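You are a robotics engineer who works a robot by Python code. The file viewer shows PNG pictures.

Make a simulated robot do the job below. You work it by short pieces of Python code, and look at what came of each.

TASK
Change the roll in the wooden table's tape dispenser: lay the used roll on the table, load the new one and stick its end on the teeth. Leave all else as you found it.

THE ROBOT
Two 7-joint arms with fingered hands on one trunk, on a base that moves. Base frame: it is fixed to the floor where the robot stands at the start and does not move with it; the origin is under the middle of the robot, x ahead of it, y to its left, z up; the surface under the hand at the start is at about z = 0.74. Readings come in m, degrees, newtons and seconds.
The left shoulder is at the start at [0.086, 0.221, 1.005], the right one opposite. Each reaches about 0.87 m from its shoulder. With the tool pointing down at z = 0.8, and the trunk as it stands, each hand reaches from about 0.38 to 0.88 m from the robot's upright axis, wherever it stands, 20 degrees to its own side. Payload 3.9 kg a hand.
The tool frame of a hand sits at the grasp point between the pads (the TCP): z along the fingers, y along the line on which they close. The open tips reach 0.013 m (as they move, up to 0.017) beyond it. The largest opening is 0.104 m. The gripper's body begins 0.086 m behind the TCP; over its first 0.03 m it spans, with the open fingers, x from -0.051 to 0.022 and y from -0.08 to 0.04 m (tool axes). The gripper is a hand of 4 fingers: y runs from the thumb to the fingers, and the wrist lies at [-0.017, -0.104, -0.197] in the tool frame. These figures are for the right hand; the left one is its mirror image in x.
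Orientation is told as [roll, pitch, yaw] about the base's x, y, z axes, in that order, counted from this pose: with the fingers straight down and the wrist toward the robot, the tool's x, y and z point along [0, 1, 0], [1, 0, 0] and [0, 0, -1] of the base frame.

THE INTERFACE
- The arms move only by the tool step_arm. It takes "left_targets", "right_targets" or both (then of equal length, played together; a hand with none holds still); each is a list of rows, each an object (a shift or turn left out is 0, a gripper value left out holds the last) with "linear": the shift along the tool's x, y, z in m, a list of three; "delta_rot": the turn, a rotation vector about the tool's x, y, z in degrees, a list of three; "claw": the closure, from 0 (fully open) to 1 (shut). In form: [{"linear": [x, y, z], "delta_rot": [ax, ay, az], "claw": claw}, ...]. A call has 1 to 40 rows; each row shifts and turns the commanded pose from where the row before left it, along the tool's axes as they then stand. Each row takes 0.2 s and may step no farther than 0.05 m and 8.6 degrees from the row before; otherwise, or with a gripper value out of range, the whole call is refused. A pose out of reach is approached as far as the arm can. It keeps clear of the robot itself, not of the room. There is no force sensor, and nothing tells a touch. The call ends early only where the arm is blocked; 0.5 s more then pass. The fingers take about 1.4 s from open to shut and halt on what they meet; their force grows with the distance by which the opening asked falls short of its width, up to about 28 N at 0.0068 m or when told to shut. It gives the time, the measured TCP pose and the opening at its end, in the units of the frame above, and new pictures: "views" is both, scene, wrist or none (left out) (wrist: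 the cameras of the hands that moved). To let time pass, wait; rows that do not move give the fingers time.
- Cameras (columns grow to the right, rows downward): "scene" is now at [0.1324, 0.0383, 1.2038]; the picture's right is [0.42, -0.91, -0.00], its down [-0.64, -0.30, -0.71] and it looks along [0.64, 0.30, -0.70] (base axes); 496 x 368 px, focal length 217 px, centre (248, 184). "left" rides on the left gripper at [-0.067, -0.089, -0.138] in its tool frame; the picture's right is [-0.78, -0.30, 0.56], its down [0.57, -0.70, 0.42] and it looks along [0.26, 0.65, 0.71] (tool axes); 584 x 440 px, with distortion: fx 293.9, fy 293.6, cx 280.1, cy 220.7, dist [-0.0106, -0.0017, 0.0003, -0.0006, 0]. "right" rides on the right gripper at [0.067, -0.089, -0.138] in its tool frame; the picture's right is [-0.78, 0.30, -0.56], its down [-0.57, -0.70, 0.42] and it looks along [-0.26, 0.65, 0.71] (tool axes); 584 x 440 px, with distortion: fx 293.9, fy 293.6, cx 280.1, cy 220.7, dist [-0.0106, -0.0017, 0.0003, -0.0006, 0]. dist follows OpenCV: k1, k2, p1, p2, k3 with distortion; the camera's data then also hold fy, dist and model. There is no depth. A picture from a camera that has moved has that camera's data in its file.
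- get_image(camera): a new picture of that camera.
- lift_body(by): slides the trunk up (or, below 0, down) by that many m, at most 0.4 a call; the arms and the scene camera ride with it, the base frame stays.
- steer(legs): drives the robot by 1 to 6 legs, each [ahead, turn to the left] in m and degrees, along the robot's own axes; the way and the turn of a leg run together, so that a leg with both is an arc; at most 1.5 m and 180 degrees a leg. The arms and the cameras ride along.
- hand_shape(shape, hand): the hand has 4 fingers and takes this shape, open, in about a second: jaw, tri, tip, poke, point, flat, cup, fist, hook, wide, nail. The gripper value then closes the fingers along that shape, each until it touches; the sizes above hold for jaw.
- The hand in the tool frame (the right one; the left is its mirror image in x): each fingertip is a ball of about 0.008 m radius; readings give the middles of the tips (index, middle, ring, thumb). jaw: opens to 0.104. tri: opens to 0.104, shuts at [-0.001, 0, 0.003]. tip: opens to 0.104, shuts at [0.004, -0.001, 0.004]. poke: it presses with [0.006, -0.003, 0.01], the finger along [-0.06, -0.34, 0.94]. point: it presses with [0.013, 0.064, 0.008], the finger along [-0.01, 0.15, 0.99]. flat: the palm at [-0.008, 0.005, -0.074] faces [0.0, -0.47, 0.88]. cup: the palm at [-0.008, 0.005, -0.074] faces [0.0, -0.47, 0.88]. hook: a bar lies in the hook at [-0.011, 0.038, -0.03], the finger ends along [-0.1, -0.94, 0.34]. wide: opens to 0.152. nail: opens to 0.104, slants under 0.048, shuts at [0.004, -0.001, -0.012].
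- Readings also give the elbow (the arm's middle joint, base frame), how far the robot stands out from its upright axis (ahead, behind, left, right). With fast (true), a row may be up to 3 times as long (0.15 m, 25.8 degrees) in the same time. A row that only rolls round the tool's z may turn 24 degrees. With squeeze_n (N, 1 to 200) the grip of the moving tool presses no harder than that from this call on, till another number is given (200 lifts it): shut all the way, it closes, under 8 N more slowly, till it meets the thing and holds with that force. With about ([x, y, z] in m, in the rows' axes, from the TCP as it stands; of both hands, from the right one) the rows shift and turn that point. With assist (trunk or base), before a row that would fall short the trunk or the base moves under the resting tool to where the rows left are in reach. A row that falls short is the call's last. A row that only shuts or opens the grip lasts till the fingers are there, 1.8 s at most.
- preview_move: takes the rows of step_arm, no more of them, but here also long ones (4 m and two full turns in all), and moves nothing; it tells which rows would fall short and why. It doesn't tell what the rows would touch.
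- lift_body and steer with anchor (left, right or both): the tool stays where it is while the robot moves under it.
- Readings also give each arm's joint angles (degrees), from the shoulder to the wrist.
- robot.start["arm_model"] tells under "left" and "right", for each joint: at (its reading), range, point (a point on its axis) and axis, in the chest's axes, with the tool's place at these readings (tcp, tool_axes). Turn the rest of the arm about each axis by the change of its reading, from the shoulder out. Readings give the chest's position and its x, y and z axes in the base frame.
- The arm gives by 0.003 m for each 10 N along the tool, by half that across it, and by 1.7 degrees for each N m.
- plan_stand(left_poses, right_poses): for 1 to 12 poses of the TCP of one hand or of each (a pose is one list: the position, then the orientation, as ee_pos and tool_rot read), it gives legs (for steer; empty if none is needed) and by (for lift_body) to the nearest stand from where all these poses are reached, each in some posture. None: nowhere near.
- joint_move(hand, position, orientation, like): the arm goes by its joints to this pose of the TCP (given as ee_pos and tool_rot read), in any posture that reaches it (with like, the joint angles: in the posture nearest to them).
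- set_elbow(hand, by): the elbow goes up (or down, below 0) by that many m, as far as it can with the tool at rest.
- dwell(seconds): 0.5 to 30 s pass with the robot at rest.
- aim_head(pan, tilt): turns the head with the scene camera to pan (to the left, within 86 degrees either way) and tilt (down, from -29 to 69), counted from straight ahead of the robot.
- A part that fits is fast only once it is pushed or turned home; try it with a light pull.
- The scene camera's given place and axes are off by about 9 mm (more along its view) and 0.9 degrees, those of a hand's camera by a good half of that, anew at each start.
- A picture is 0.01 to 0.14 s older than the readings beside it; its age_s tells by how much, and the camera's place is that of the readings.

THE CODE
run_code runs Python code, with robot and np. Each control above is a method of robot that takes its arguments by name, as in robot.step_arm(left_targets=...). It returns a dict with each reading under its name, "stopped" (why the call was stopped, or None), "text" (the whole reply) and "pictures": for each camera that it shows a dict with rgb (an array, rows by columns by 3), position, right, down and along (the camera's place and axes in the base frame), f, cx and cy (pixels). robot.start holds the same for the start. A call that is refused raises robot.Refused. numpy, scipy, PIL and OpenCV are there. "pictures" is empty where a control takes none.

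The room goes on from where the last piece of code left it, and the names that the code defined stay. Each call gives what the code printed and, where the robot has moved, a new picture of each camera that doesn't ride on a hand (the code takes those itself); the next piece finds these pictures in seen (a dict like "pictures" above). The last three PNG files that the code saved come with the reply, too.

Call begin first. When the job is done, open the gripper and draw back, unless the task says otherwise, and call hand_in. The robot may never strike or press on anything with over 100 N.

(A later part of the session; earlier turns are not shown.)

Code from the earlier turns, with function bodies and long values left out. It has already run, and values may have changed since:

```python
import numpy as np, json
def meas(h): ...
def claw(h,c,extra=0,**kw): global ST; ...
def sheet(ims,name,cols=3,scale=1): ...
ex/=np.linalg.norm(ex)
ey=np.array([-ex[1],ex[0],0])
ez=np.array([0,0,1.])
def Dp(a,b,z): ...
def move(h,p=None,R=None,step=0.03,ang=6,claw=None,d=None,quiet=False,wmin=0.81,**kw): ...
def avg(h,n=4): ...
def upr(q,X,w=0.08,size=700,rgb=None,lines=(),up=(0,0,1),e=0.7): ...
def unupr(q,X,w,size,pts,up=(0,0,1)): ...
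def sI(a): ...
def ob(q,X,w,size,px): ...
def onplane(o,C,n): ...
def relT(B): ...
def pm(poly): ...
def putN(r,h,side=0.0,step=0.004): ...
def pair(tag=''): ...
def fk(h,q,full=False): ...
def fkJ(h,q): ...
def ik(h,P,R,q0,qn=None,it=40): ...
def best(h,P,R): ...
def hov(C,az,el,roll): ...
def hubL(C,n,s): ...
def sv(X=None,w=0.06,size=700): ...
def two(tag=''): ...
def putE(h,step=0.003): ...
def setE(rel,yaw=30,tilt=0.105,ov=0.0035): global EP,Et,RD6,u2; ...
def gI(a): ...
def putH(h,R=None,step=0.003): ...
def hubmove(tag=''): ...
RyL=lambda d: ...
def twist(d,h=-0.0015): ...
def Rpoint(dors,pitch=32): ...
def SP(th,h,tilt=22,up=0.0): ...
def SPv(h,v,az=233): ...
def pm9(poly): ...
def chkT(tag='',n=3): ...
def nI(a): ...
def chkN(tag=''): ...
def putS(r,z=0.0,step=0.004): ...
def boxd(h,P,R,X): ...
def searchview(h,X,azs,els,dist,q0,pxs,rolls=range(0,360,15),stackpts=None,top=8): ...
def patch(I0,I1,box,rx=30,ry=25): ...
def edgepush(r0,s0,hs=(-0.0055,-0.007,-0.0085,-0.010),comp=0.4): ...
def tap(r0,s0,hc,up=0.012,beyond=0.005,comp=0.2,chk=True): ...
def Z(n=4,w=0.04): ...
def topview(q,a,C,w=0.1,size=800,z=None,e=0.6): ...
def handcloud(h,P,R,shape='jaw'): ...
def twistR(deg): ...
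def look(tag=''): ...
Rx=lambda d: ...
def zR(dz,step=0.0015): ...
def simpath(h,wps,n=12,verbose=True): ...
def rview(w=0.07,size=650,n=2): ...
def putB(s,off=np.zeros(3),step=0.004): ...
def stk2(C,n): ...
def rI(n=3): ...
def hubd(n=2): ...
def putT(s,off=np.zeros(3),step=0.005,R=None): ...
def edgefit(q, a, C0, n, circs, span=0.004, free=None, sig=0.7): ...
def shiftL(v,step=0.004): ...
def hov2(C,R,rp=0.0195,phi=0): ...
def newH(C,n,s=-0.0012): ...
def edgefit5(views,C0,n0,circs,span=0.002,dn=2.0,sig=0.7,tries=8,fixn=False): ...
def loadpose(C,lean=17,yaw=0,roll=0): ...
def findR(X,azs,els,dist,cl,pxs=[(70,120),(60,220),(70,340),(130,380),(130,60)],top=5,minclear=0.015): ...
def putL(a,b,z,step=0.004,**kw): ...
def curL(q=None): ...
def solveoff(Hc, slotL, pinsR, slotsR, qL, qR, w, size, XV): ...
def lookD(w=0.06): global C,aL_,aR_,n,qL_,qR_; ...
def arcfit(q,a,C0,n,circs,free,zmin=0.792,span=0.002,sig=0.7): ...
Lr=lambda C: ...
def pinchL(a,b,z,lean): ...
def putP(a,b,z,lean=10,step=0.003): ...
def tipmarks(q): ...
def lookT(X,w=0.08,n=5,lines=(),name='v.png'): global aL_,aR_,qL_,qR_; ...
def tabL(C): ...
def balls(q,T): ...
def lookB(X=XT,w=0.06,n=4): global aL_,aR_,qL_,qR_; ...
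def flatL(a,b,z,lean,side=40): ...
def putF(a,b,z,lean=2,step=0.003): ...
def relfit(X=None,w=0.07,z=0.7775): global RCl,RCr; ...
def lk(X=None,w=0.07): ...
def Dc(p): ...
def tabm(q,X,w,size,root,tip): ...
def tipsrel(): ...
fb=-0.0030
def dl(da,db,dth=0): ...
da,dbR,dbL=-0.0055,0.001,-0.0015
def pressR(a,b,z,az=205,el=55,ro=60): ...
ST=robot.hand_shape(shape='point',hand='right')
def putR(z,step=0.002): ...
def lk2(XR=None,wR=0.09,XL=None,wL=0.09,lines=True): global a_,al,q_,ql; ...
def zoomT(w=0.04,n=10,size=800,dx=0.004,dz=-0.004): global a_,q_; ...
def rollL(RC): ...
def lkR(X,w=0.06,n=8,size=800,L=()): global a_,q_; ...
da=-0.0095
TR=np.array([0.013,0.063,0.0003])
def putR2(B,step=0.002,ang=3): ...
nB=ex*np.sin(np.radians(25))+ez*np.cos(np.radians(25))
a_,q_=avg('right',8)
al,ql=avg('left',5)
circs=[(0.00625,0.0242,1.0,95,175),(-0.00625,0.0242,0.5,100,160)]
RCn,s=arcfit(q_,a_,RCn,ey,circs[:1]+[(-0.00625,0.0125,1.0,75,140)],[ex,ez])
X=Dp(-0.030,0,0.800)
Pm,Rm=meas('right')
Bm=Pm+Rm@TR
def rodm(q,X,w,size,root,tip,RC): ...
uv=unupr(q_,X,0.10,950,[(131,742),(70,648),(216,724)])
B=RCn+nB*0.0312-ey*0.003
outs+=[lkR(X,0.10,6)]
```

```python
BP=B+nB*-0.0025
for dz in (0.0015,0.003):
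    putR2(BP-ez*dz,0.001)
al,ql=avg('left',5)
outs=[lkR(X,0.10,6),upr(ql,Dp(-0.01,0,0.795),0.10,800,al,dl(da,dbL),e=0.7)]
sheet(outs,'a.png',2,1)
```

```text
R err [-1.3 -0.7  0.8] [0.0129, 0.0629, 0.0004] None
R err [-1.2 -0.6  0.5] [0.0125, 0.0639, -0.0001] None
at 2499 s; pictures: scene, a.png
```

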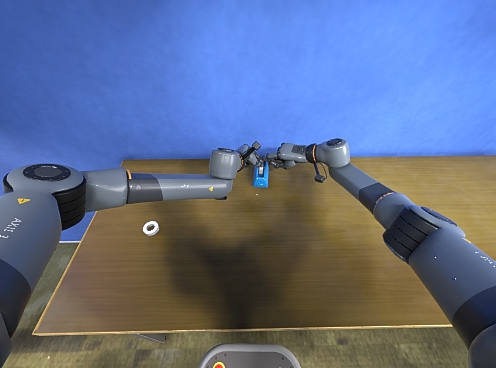

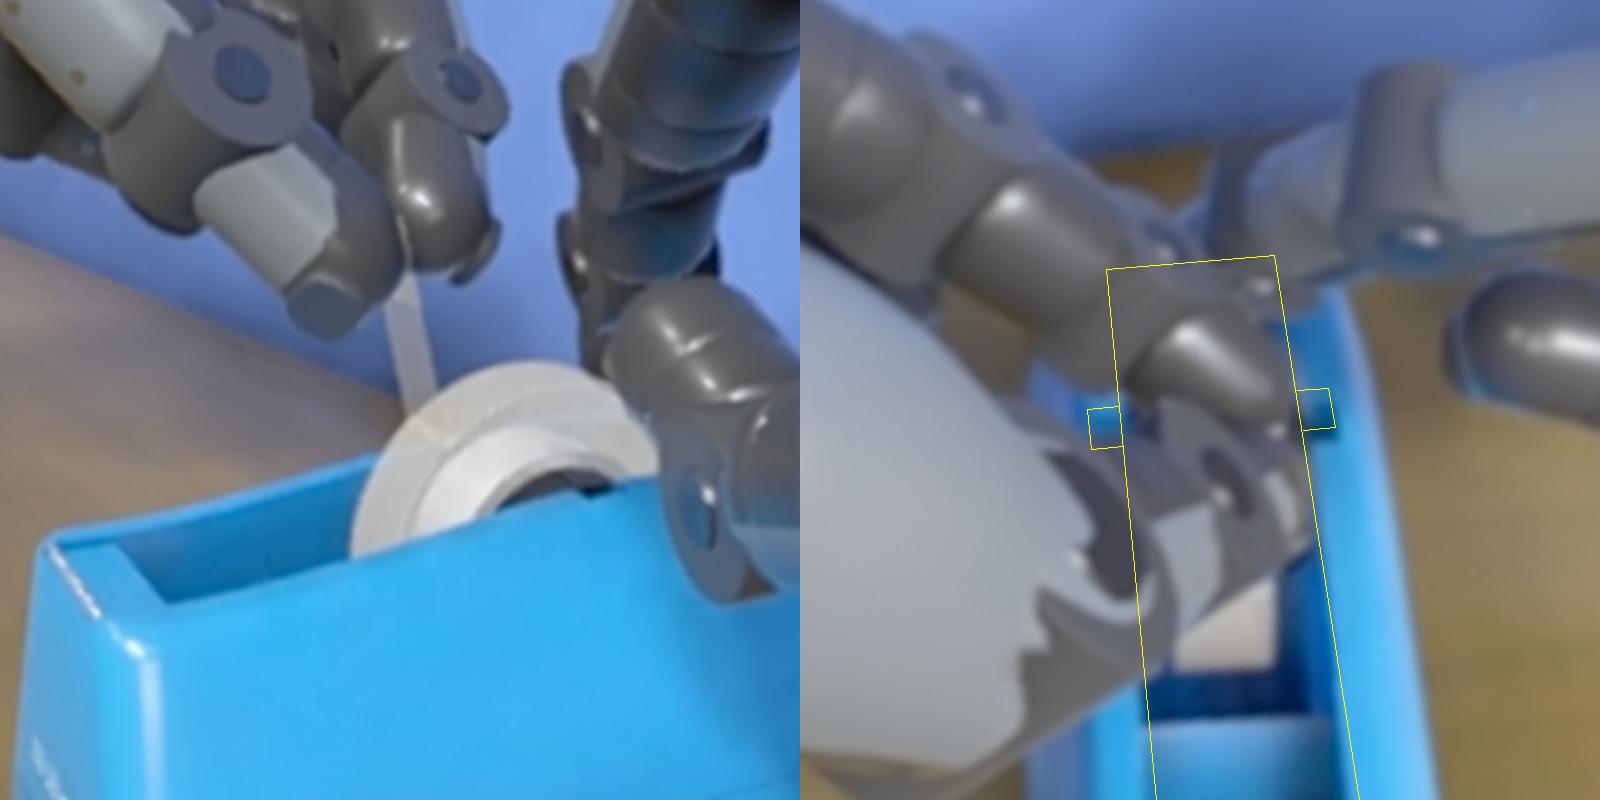

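```python
BP=BP-ez*0.003
BP=BP-nB*0.0015;putR2(BP,0.001)
outs=[lkR(X,0.10,6)]
la,lz,ll=-0.0335,0.8195,12
for k in range(2):
    la-=0.003*np.sin(np.radians(15));lz+=0.003*np.cos(np.radians(15))
    putF(la,fb,lz,lean=ll,step=0.001);tipsrel()
outs+=[lkR(X,0.10,6)]
sheet(outs,'a.png',2,1)
```

```text
R err [-1.4 -1.6  0.9] [0.013, 0.0643, -0.001] None
idx [-27.5  -1.9  45.9] r 53.5 ang -30.9 thumb [-39.2  -0.2  41.9] r 57.4 ang -43.1 d 12.5 gap 0.0007 err [ 0.8  0.5 -2.1] [-0.0077, 0.0055, 0.0028] [-0.0002, -0.0045, 0.002]
idx [-27.8  -1.4  48.5] r 55.9 ang -29.9 thumb [-39.6   0.4  44.5] r 59.5 ang -41.7 d 12.5 gap 0.0009 err [ 1.3  1.  -2.4] [-0.0077, 0.0055, 0.0028] [-0.0002, -0.0045, 0.002]
at 2501 s; pictures: scene, a.png
```

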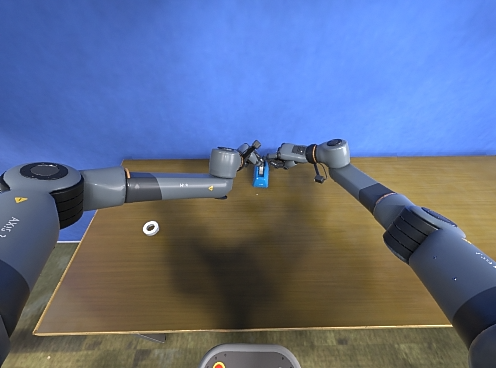

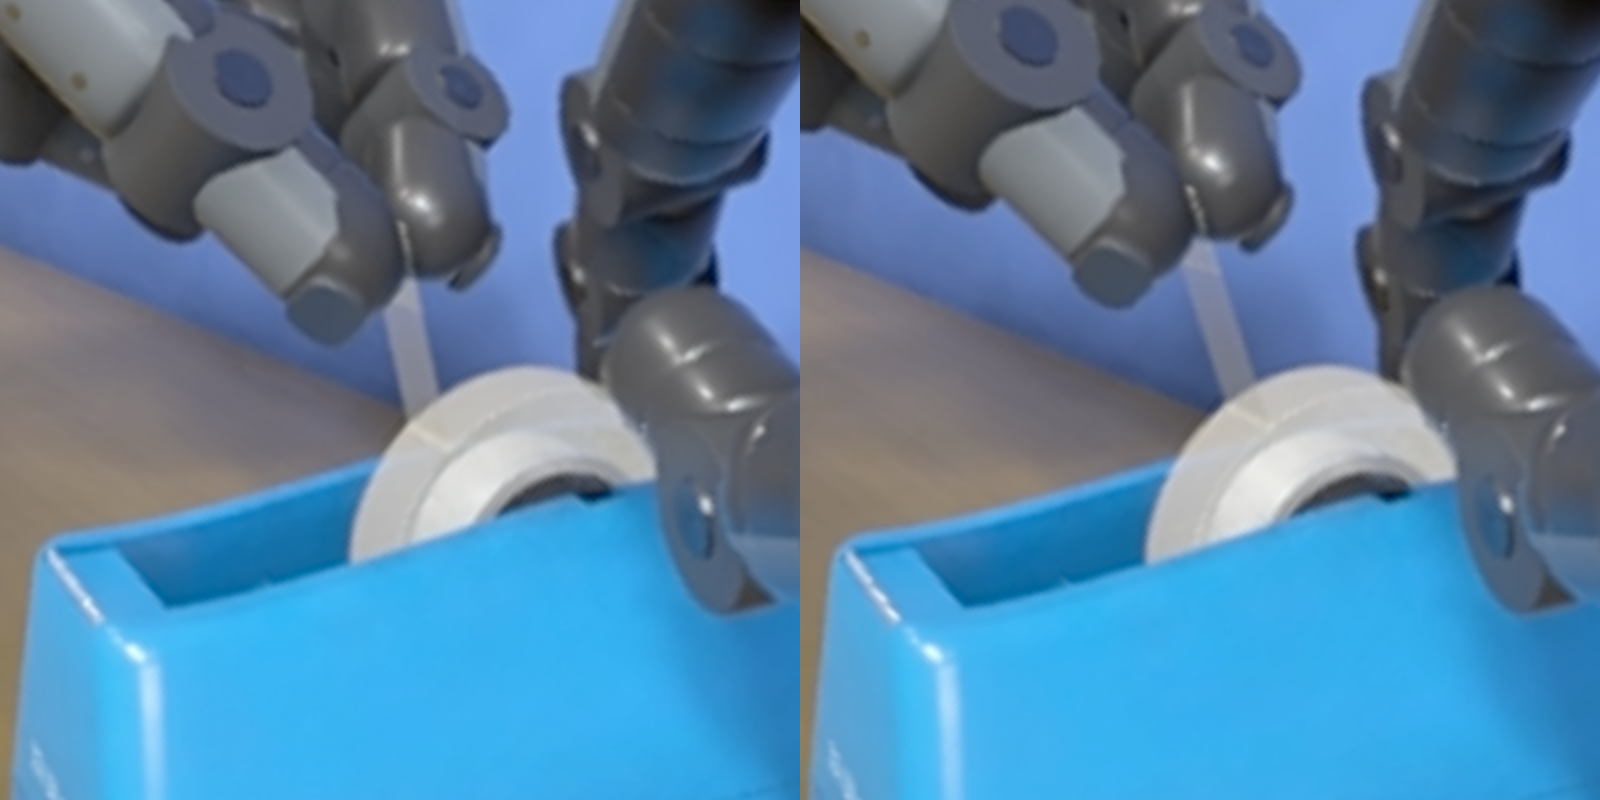

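```python
def fitroll():
    global RCn
    RCn,s=arcfit(q_,a_,RCn,ey,[(0.00625,0.0242,1.0,85,170)],[ex,ez],span=0.001);print('roll',(Dc(RCn)*1000).round(1),round(s,1))
fitroll()
o=rodm(q_,X,0.10,800,(468,428),(390,186),RCn)
print(la,lz)
```

```text
roll [ -9.8   1.3 775.6] 8.8
exit [-13.2  21. ] r 24.9 ang -32.2 tip [-24.2  51.8] len 32.7 dir -19.7
-0.03505291427061513 0.8252955549577344
at 2501 s; pictures: none, as the robot has not moved
```

```python
outs=[]
for a,z,l in [(-0.0352,0.8274,15),(-0.0352,0.8295,17.5),(-0.0352,0.8316,20),(-0.0350,0.8336,22)]:
    putF(a,fb,z,lean=l,step=0.001);tipsrel()
    if l in (17.5,22): outs+=[lkR(X,0.10,6)]
la,lz,ll=a,z,l
sheet(outs,'a.png',2,1);print(ST['left_joint angles'])
```

```text
idx [-26.6  -0.3  51.3] r 57.8 ang -27.5 thumb [-38.2   1.5  46.7] r 60.3 ang -39.3 d 12.5 gap 0.0009 err [ 2.8  2.  -2.1] [-0.0077, 0.0055, 0.0028] [-0.0002, -0.0045, 0.002]
idx [-27.5  -1.8  53.5] r 60.2 ang -27.2 thumb [-38.8  -0.1  48.4] r 62.1 ang -38.7 d 12.5 gap 0.0009 err [ 2.   0.5 -2.2] [-0.0077, 0.0055, 0.0028] [-0.0002, -0.0045, 0.002]
idx [-28.8  -0.6  56. ] r 63.0 ang -27.3 thumb [-39.9   1.2  50.4] r 64.3 ang -38.4 d 12.5 gap 0.0009 err [ 0.9  1.8 -2.2] [-0.0077, 0.0055, 0.0028] [-0.0002, -0.0045, 0.002]
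idx [-27.6  -1.3  58.7] r 64.9 ang -25.2 thumb [-38.5   0.5  52.8] r 65.3 ang -36.1 d 12.5 gap 0.0 err [ 2.   1.  -1.6] [-0.0077, 0.0055, 0.0028] [-0.0002, -0.0045, 0.002]
[58.8, 37.9, -84.6, 81.5, -4.0, -33.4, 146.9]
at 2505 s; pictures: scene, a.png
```

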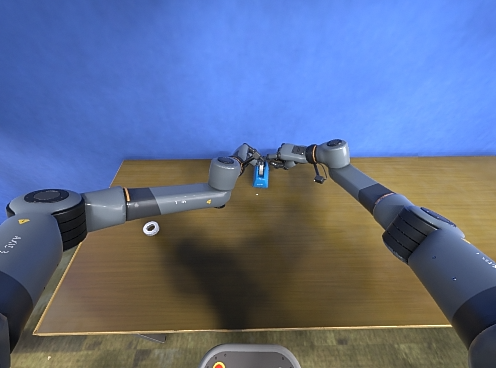

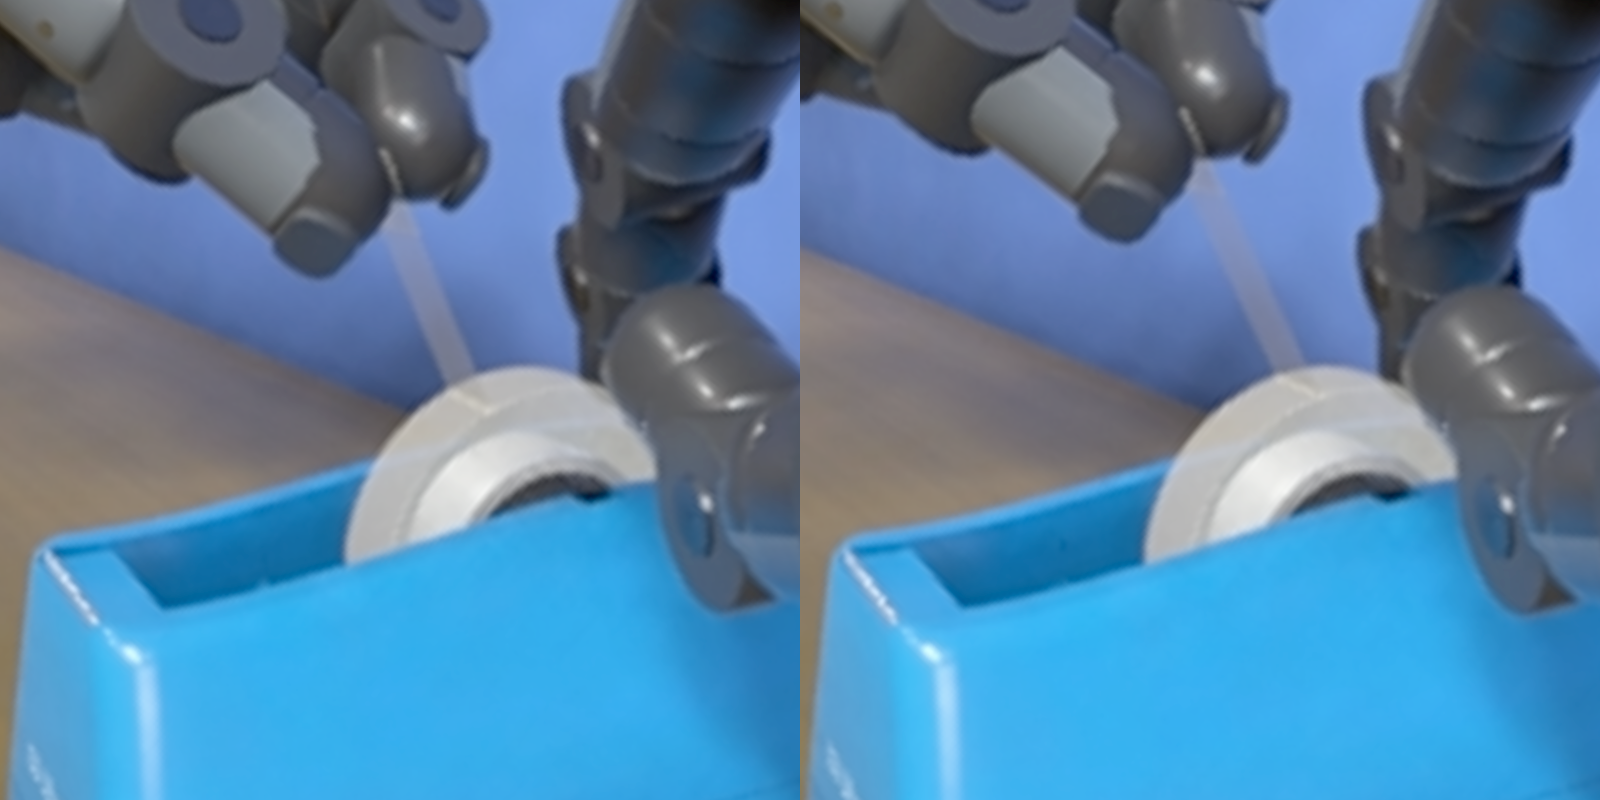

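```python
o=rodm(q_,X,0.10,800,(490,408),(385,150),RCn)
o=rodm(q_,X,0.10,800,(521,395),(382,110),RCn)
```

```text
exit [-10.   23.2] r 25.3 ang -23.4 tip [-24.9  56. ] len 36.0 dir -24.3
exit [-5.4 24.3] r 24.9 ang -12.6 tip [-25.3  60.5] len 41.3 dir -28.7
at 2505 s; pictures: none, as the robot has not moved
```

```python
uv=unupr(q_,X,0.10,800,[(105,622),(48,553),(163,607)])
for u,b in zip(uv,(-0.0115,0.0115,-0.0115)):
    p=onplane((q_,u[0],u[1]),RCn+b*ey,ey)-RCn;print('teeth/land',np.round([p@ex*1000,p[2]*1000],1))
putR2(BP+nB*0.004,0.001);putR2(BP+nB*0.009,0.002)
outs=[lkR(X,0.10,5)]
def E(ph): return 0.0245*np.array([np.sin(np.radians(ph)),np.cos(np.radians(ph))])
base=np.array([la,lz])-E(-12.6)
for ph in (-22,-31,-40,-48):
    a,z=base+E(ph);putF(a,fb,z,lean=22,step=0.001);tipsrel()
la,lz=a,z
outs+=[lkR(X,0.10,6)]
sheet(outs,'a.png',2,1)
```

```text
teeth/land [-62.3   7.4]
teeth/land [-62.2   7.5]
teeth/land [-55.7   7.8]
R err [-1.1  0.9  0. ] [0.0134, 0.0611, 0.0004] None
R err [-0.2 -0.6  1.3] [0.0128, 0.0637, 0.0002] None
idx [-33.   -1.   58.6] r 67.2 ang -29.4 thumb [-43.8   0.7  52.7] r 68.5 ang -39.8 d 12.5 gap 0.0 err [ 0.5  1.4 -0.5] [-0.0077, 0.0055, 0.0028] [-0.0002, -0.0045, 0.002]
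idx [-34.6  -1.2  56.3] r 66.1 ang -31.6 thumb [-45.5   0.5  50.4] r 67.9 ang -42.1 d 12.5 gap 0.0 err [ 2.3  1.1 -1.1] [-0.0077, 0.0055, 0.0028] [-0.0002, -0.0045, 0.002]
idx [-37.7  -0.9  54.6] r 66.3 ang -34.6 thumb [-48.6   0.9  48.7] r 68.7 ang -44.9 d 12.5 gap 0.0 err [ 2.4  1.4 -0.6] [-0.0077, 0.0055, 0.0028] [-0.0002, -0.0045, 0.002]
idx [-41.1  -0.5  52.7] r 66.8 ang -38.0 thumb [-52.    1.3  46.8] r 69.9 ang -48.0 d 12.5 gap 0.0 err [ 1.5  1.8 -0.1] [-0.0077, 0.0055, 0.0028] [-0.0002, -0.0045, 0.002]
at 2511 s; pictures: scene, a.png
```

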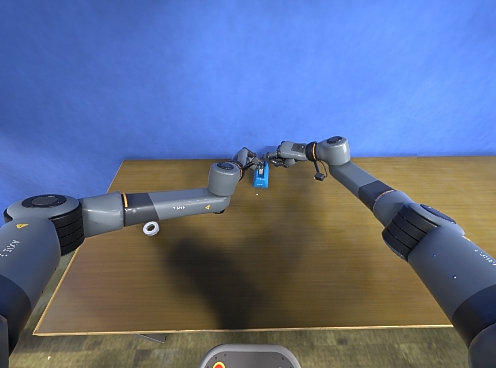

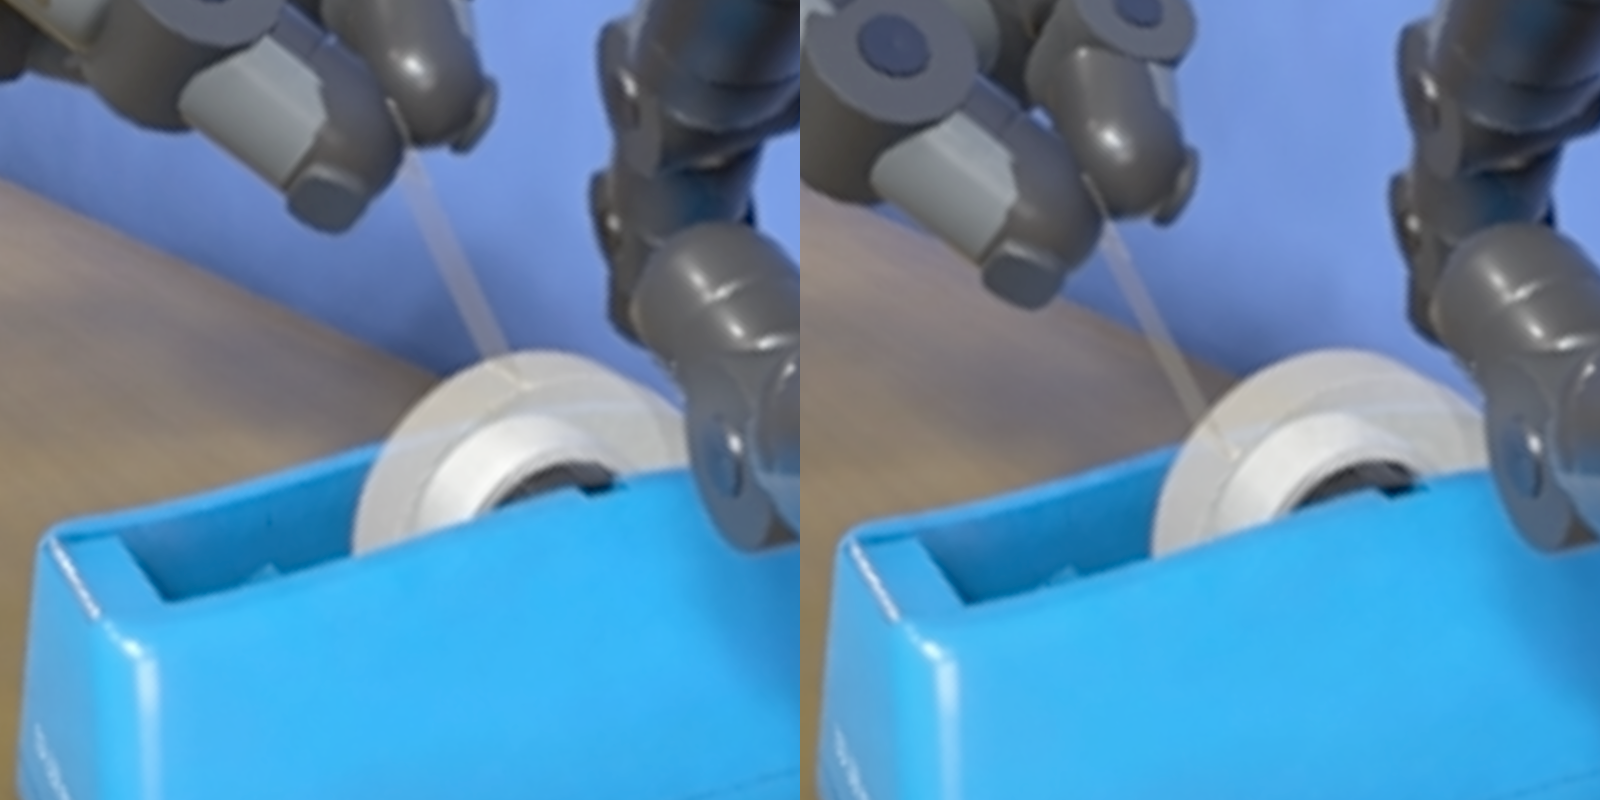

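```python
fitroll();o=rodm(q_,X,0.10,800,(434,458),(286,175),RCn)
putR2(BP+nB*0.004,0.002);putR2(BP+nB*0.002,0.001);putR2(BP,0.001)
X2=Dp(-0.033,0,0.808)
outs=[lkR(X2,0.11,6)]
ph0=np.degrees(np.arctan2(*o[0]));l0=np.linalg.norm(o[1]-o[0])/1000
def pin(l,dr=-29): return E(ph0+np.degrees((l-l0)/0.0245))+(l-0.004)*np.array([np.sin(np.radians(dr)),np.cos(np.radians(dr))])
base=np.array([la,lz])-pin(l0)+[-0.001,-0.001]
for l in (0.044,0.047,0.050):
    a,z=base+pin(l);putF(a,fb,z,lean=22,step=0.001);tipsrel()
la,lz=a,z
outs+=[lkR(X2,0.11,6)]
sheet(outs,'a.png',2,1)
```

```text
roll [ -8.9   1.3 777. ] 8.5
exit [-19.   16.5] r 25.1 ang -48.9 tip [-37.9  53.1] len 41.2 dir -27.4
R err [ 0.  -0.   0.4] [0.0128, 0.0637, 0.0002] None
R err [0.5 0.3 1.6] [0.0128, 0.0637, 0.0002] None
R err [-0.4 -0.4  1.5] [0.013, 0.0632, -0.0012] None
idx [-41.3  -1.1  54.8] r 68.6 ang -37.0 thumb [-52.4   0.4  49. ] r 71.7 ang -46.9 d 12.6 gap 0.0001 err [ 1.7  1.2 -1.4] [-0.0077, 0.0055, 0.0028] [-0.0004, -0.0048, 0.002]
idx [-39.6  -1.   59.6] r 71.5 ang -33.6 thumb [-50.7   0.5  53.8] r 73.9 ang -43.3 d 12.6 gap 0.0001 err [ 2.5  1.3 -1.1] [-0.0077, 0.0055, 0.0028] [-0.0004, -0.0048, 0.002]
idx [-38.7  -0.5  65.1] r 75.7 ang -30.7 thumb [-49.8   1.   59.3] r 77.4 ang -40.1 d 12.6 gap 0.0001 err [2.3 1.8 0.2] [-0.0077, 0.0055, 0.0028] [-0.0004, -0.0048, 0.002]
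at 2517 s; pictures: scene, a.png
```

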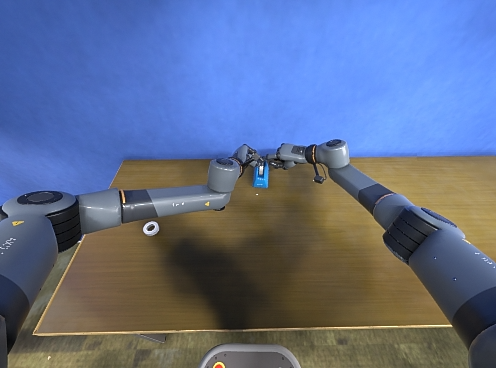

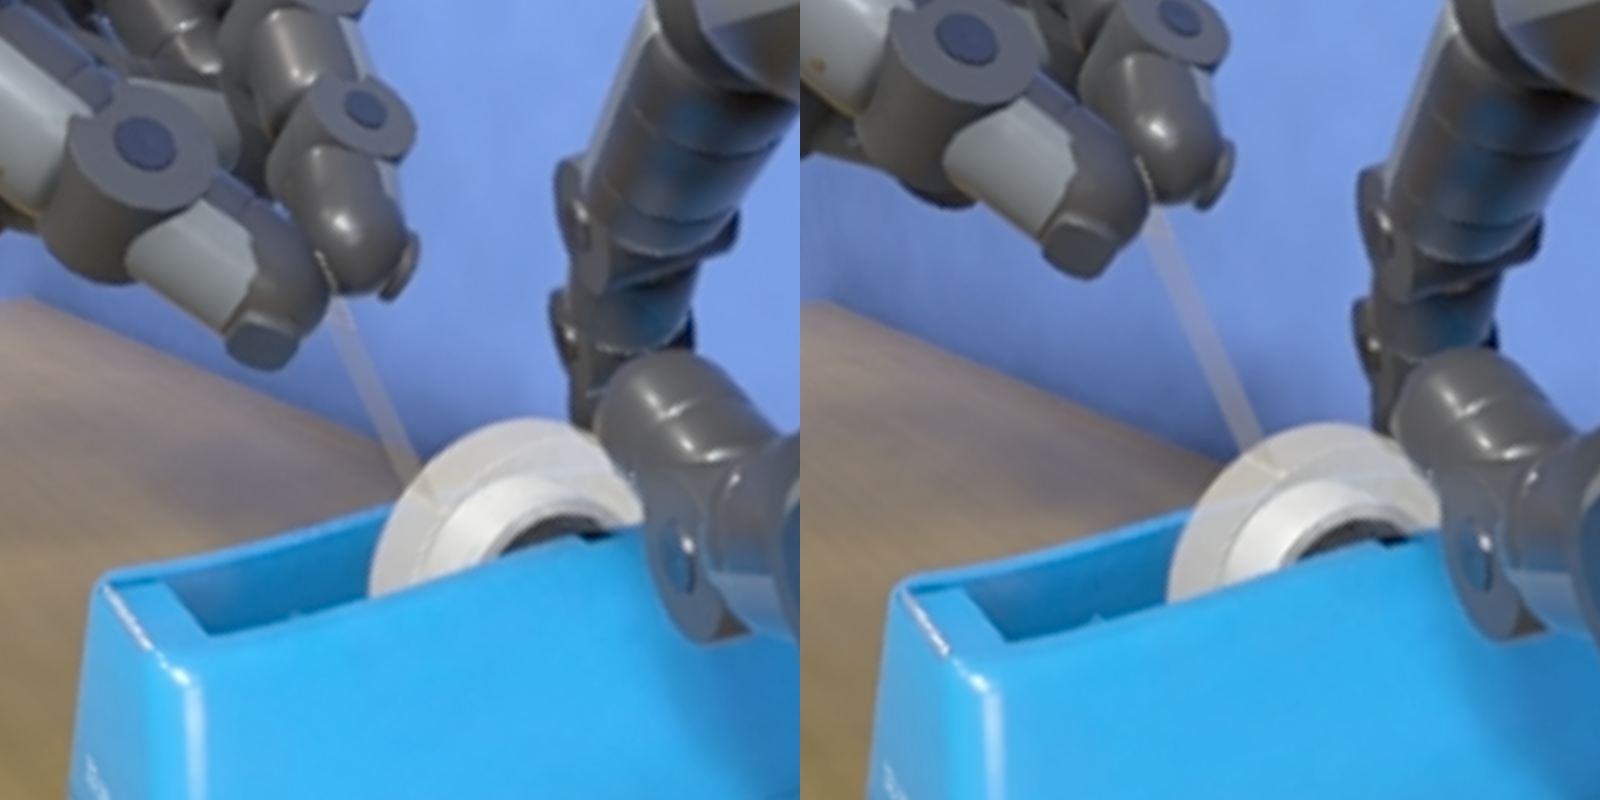

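```python
fitroll();o=rodm(q_,X2,0.11,800,(487,477),(338,158),RCn)
ph0=np.degrees(np.arctan2(*o[0]));l0=np.linalg.norm(o[1]-o[0])/1000
base=np.array([la,lz])-pin(l0)
for l in np.linspace(l0,0.056,4)[1:]:
    a,z=base+pin(l);putF(a,fb,z,lean=22,step=0.001);tipsrel()
la,lz=a,z
sheet([lkR(X2,0.12,8,1000)],'a.png',1,1)
```

```text
roll [-10.1   1.3 775.6] 8.5
exit [-11.7  21.1] r 24.1 ang -29.1 tip [-34.3  65.5] len 49.9 dir -26.9
idx [-37.9  -1.1  65.8] r 75.9 ang -29.9 thumb [-49.    0.4  60. ] r 77.4 ang -39.2 d 12.6 gap 0.0001 err [ 2.3  1.2 -1.8] [-0.0077, 0.0055, 0.0028] [-0.0004, -0.0048, 0.002]
idx [-37.9  -1.7  67.8] r 77.7 ang -29.2 thumb [-47.5   2.2  63.9] r 79.6 ang -36.6 d 11.1 gap 0.0002 err [ 2.3  0.9 -0.6] [-0.0065, 0.0043, 0.0039] [0.0008, -0.0035, 0.0008]
idx [-36.   -1.5  69.2] r 78.0 ang -27.5 thumb [-45.6   2.4  65.3] r 79.7 ang -35.0 d 11.1 gap 0.0002 err [ 3.2  1.1 -1.6] [-0.0065, 0.0043, 0.0039] [0.0008, -0.0035, 0.0008]
at 2521 s; pictures: scene, a.png
```

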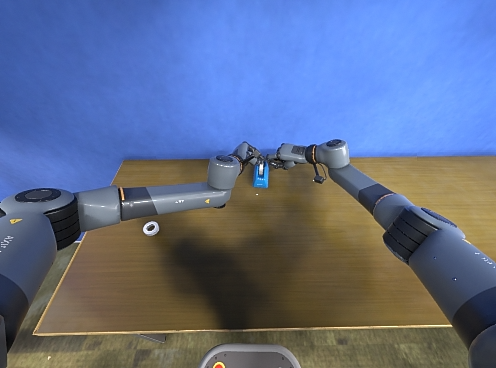

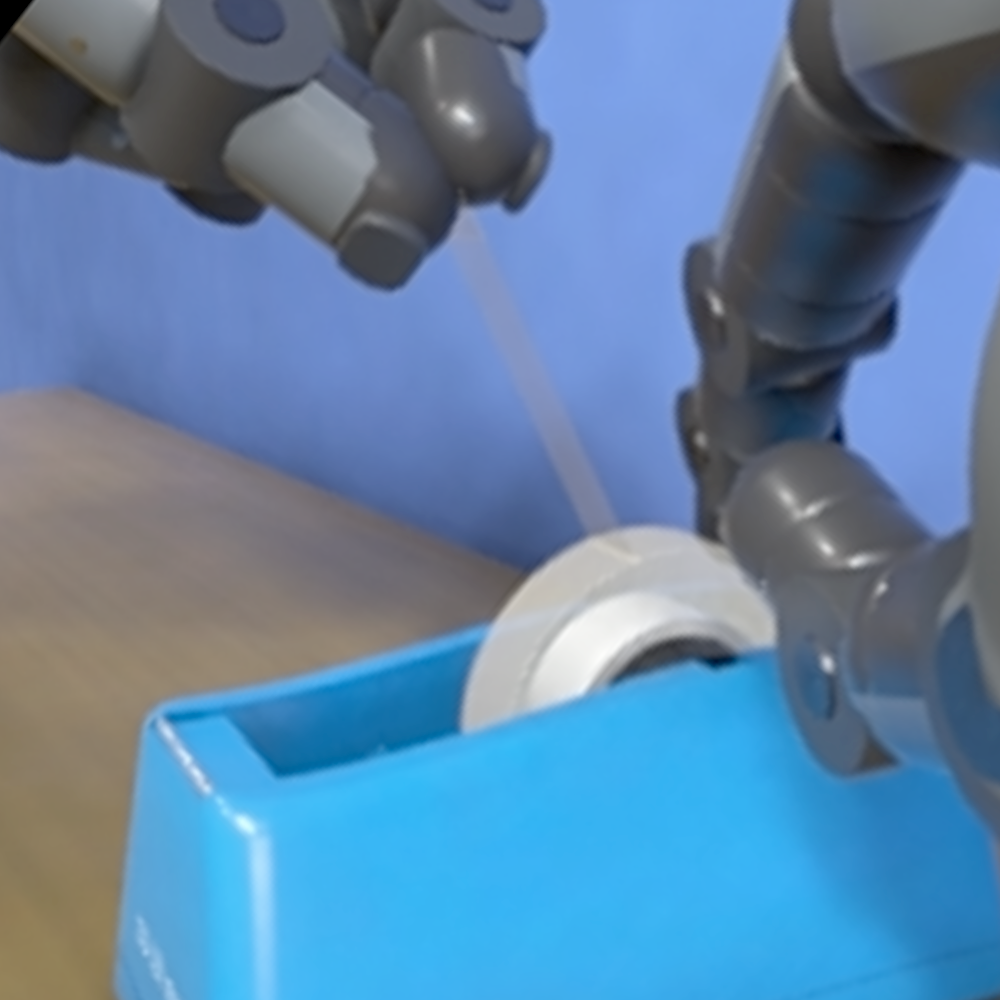

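```python
fitroll();o=rodm(q_,X2,0.12,1000,(640,560),(470,208),RCn)
outs=[zoomT(0.04,10,800,0.002,-0.004)]
al,ql=avg('left',8);T=tipmarks(ql)
outs+=[upr(ql,(T[0]+T[1])/2,0.06,800,al,(),e=0.7)]
sheet(outs,'a.png',2,1)
```

```text
roll [-10.3   1.3 775.6] 8.8
exit [-5.7 23.9] r 24.6 ang -13.4 tip [-29.1  67. ] len 49.1 dir -28.5
at 2521 s; pictures: a.png
```

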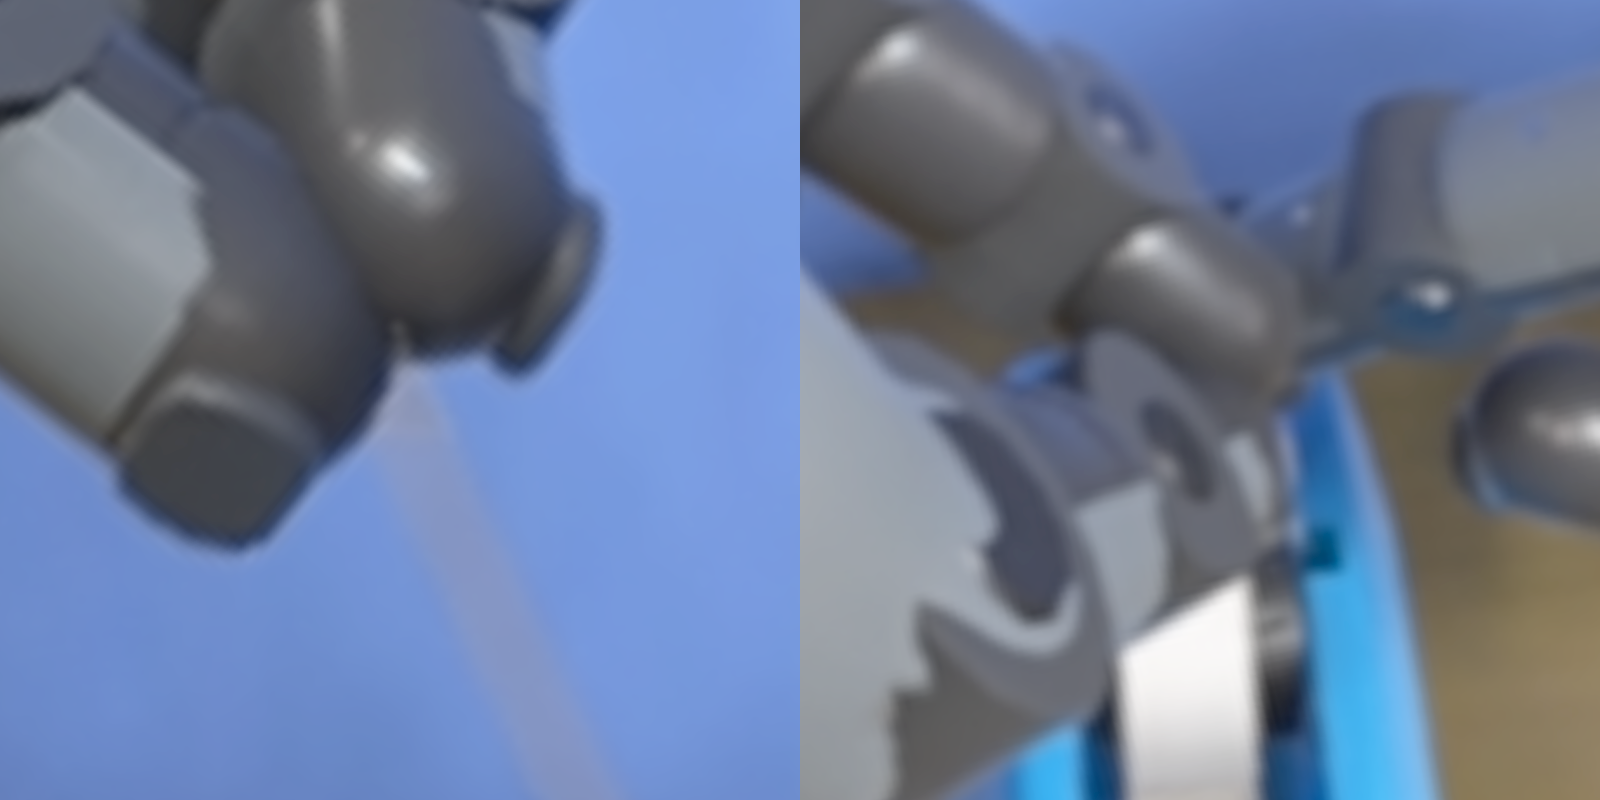

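```python
putR2(BP+nB*0.004,0.001);putR2(BP+nB*0.009,0.002)
Lp=0.0525
def pin2(ph,dr): return E(ph)+Lp*np.array([np.sin(np.radians(dr)),np.cos(np.radians(dr))])
base=np.array([la,lz])-pin2(-13.4,-28.5)
for ph,dr,l in [(-19,-30,24),(-25,-33,27),(-30,-36,30),(-34,-39,33)]:
    a,z=base+pin2(ph,dr);putF(a,fb,z,lean=l,step=0.0012);tipsrel()
la,lz,ll=a,z,l;print(ST['left_joint angles'])
outs=[lkR(X2,0.12,6)]
putR2(BP+nB*0.004,0.002);putR2(BP+nB*0.002,0.001);putR2(BP+nB*0.0005,0.001)
outs+=[lkR(X2,0.12,6)]
sheet(outs,'a.png',2,1)
```

```text
R err [-1.1 -0.9 -0.7] [0.0134, 0.0625, -0.0001] None
R err [-2.3  0.6  0.6] [0.0134, 0.0625, -0.0001] None
idx [-41.3  -0.7  67.8] r 79.4 ang -31.4 thumb [-51.2   2.   63.2] r 81.4 ang -39.0 d 11.1 gap 0.0001 err [ 1.5  2.  -1.9] [-0.0065, 0.0043, 0.0039] [0.0002, -0.0043, 0.0016]
idx [-44.8  -0.9  65.7] r 79.6 ang -34.3 thumb [-54.4   1.8  60.7] r 81.5 ang -41.9 d 11.1 gap 0.0001 err [ 2.9  1.7 -1.8] [-0.0065, 0.0043, 0.0039] [0.0002, -0.0043, 0.0016]
idx [-51.1   0.5  63.5] r 81.5 ang -38.8 thumb [-60.3   3.3  57.9] r 83.6 ang -46.2 d 11.1 gap 0.0001 err [ 1.1  3.3 -1.8] [-0.0065, 0.0043, 0.0039] [0.0002, -0.0043, 0.0016]
idx [-53.   -0.3  62.4] r 81.8 ang -40.4 thumb [-61.4   2.6  57.4] r 84.1 ang -46.9 d 10.2 gap 0.0001 err [ 2.9  2.3 -0.6] [-0.0065, 0.0043, 0.0039] [-0.0005, -0.0034, 0.0011]
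[43.8, 35.8, -71.7, 83.2, -29.3, -34.7, 148.8]
R err [-0.9  0.2  1.2] [0.0129, 0.0625, -0.0001] None
R err [-0.3 -0.1  1.2] [0.0131, 0.0642, 0.0001] None
R err [1.3 0.5 0.8] [0.0129, 0.064, -0.0013] None
at 2531 s; pictures: scene, a.png
```

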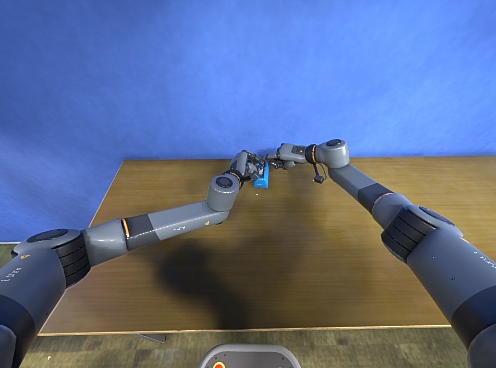

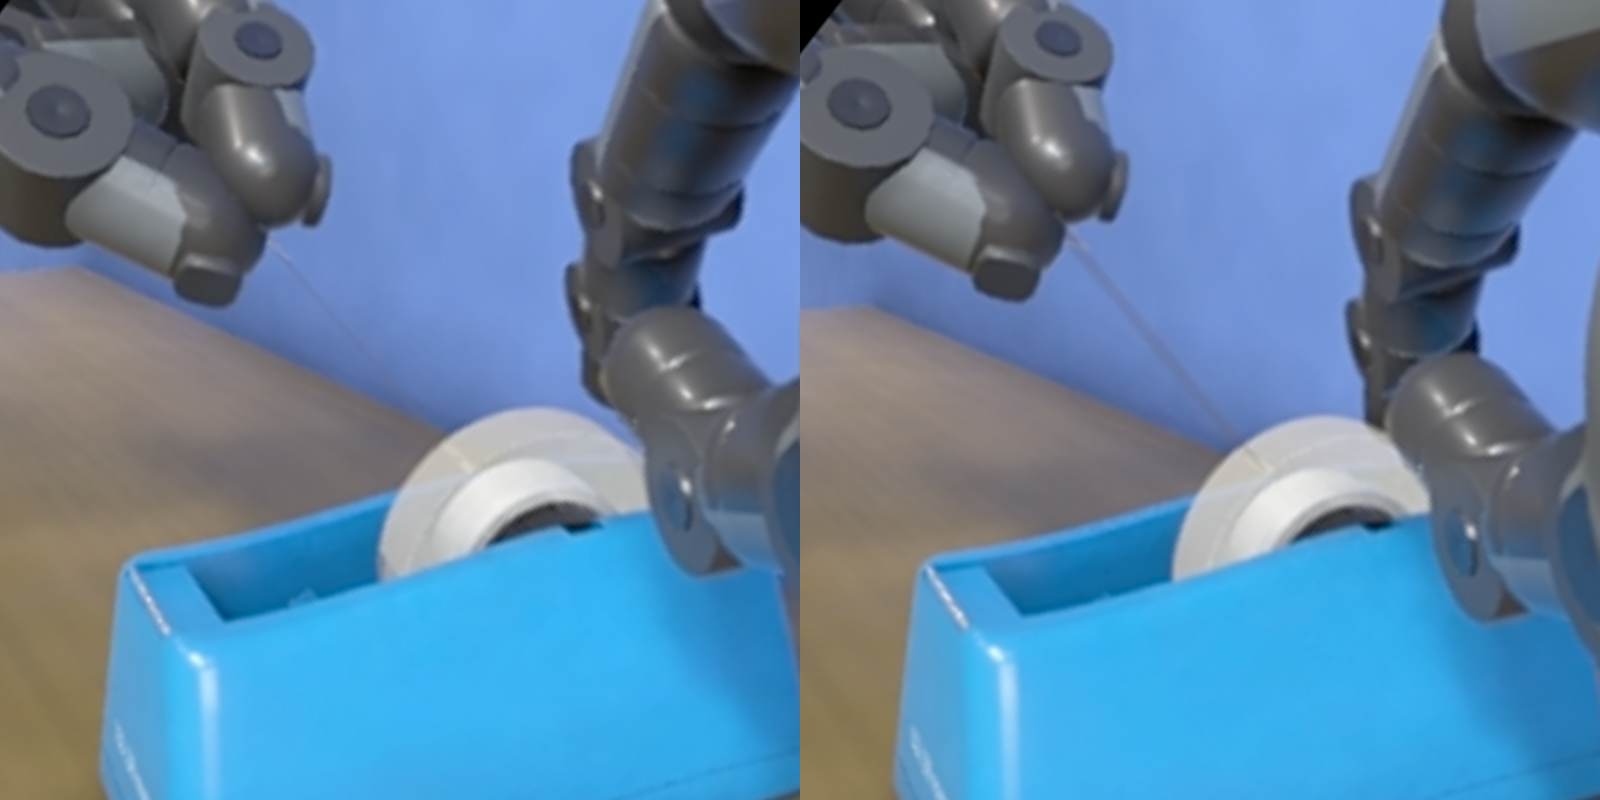

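```python
fitroll();o=rodm(q_,X2,0.12,800,(472,472),(266,233),RCn)
uv=unupr(q_,X2,0.12,800,[(168,632),(128,570),(218,617)])
for u,b in zip(uv,(-0.0115,0.0115,-0.0115)):
    p=onplane((q_,u[0],u[1]),RCn+b*ey,ey)-RCn;print('teeth/land',np.round([p@ex*1000,p[2]*1000],1))
claw('left',0.9,2,squeeze_n=6);tipsrel()
outs=[lkR(X2,0.12,6)]
al,ql=avg('left',6)
outs+=[upr(ql,Dp(-0.04,0,0.805),0.14,800,al,(),e=0.7)]
sheet(outs,'a.png',2,1)
```

```text
roll [ -9.7   1.3 776.4] 8.4
exit [-13.5  20.3] r 24.4 ang -33.5 tip [-45.9  57.9] len 49.6 dir -40.8
teeth/land [-63.1   6.7]
teeth/land [-62.4   7.2]
teeth/land [-56.2   7.4]
left gap 0.0108 tips [[-0.0075, 0.0125, 0.0039], [0.0105, -0.0037, -0.046], [0.0302, -0.007, -0.0537], [-0.0008, -0.0143, 0.0033]] None
idx [-45.7   2.1  65.5] r 79.8 ang -34.9 thumb [-69.8  -3.1  53.1] r 87.7 ang -52.7 d 27.6 gap 0.0108 err [ 3.   2.3 -0.6] [-0.0075, 0.0125, 0.0039] [-0.0008, -0.0143, 0.0033]
at 2532 s; pictures: scene, a.png
```

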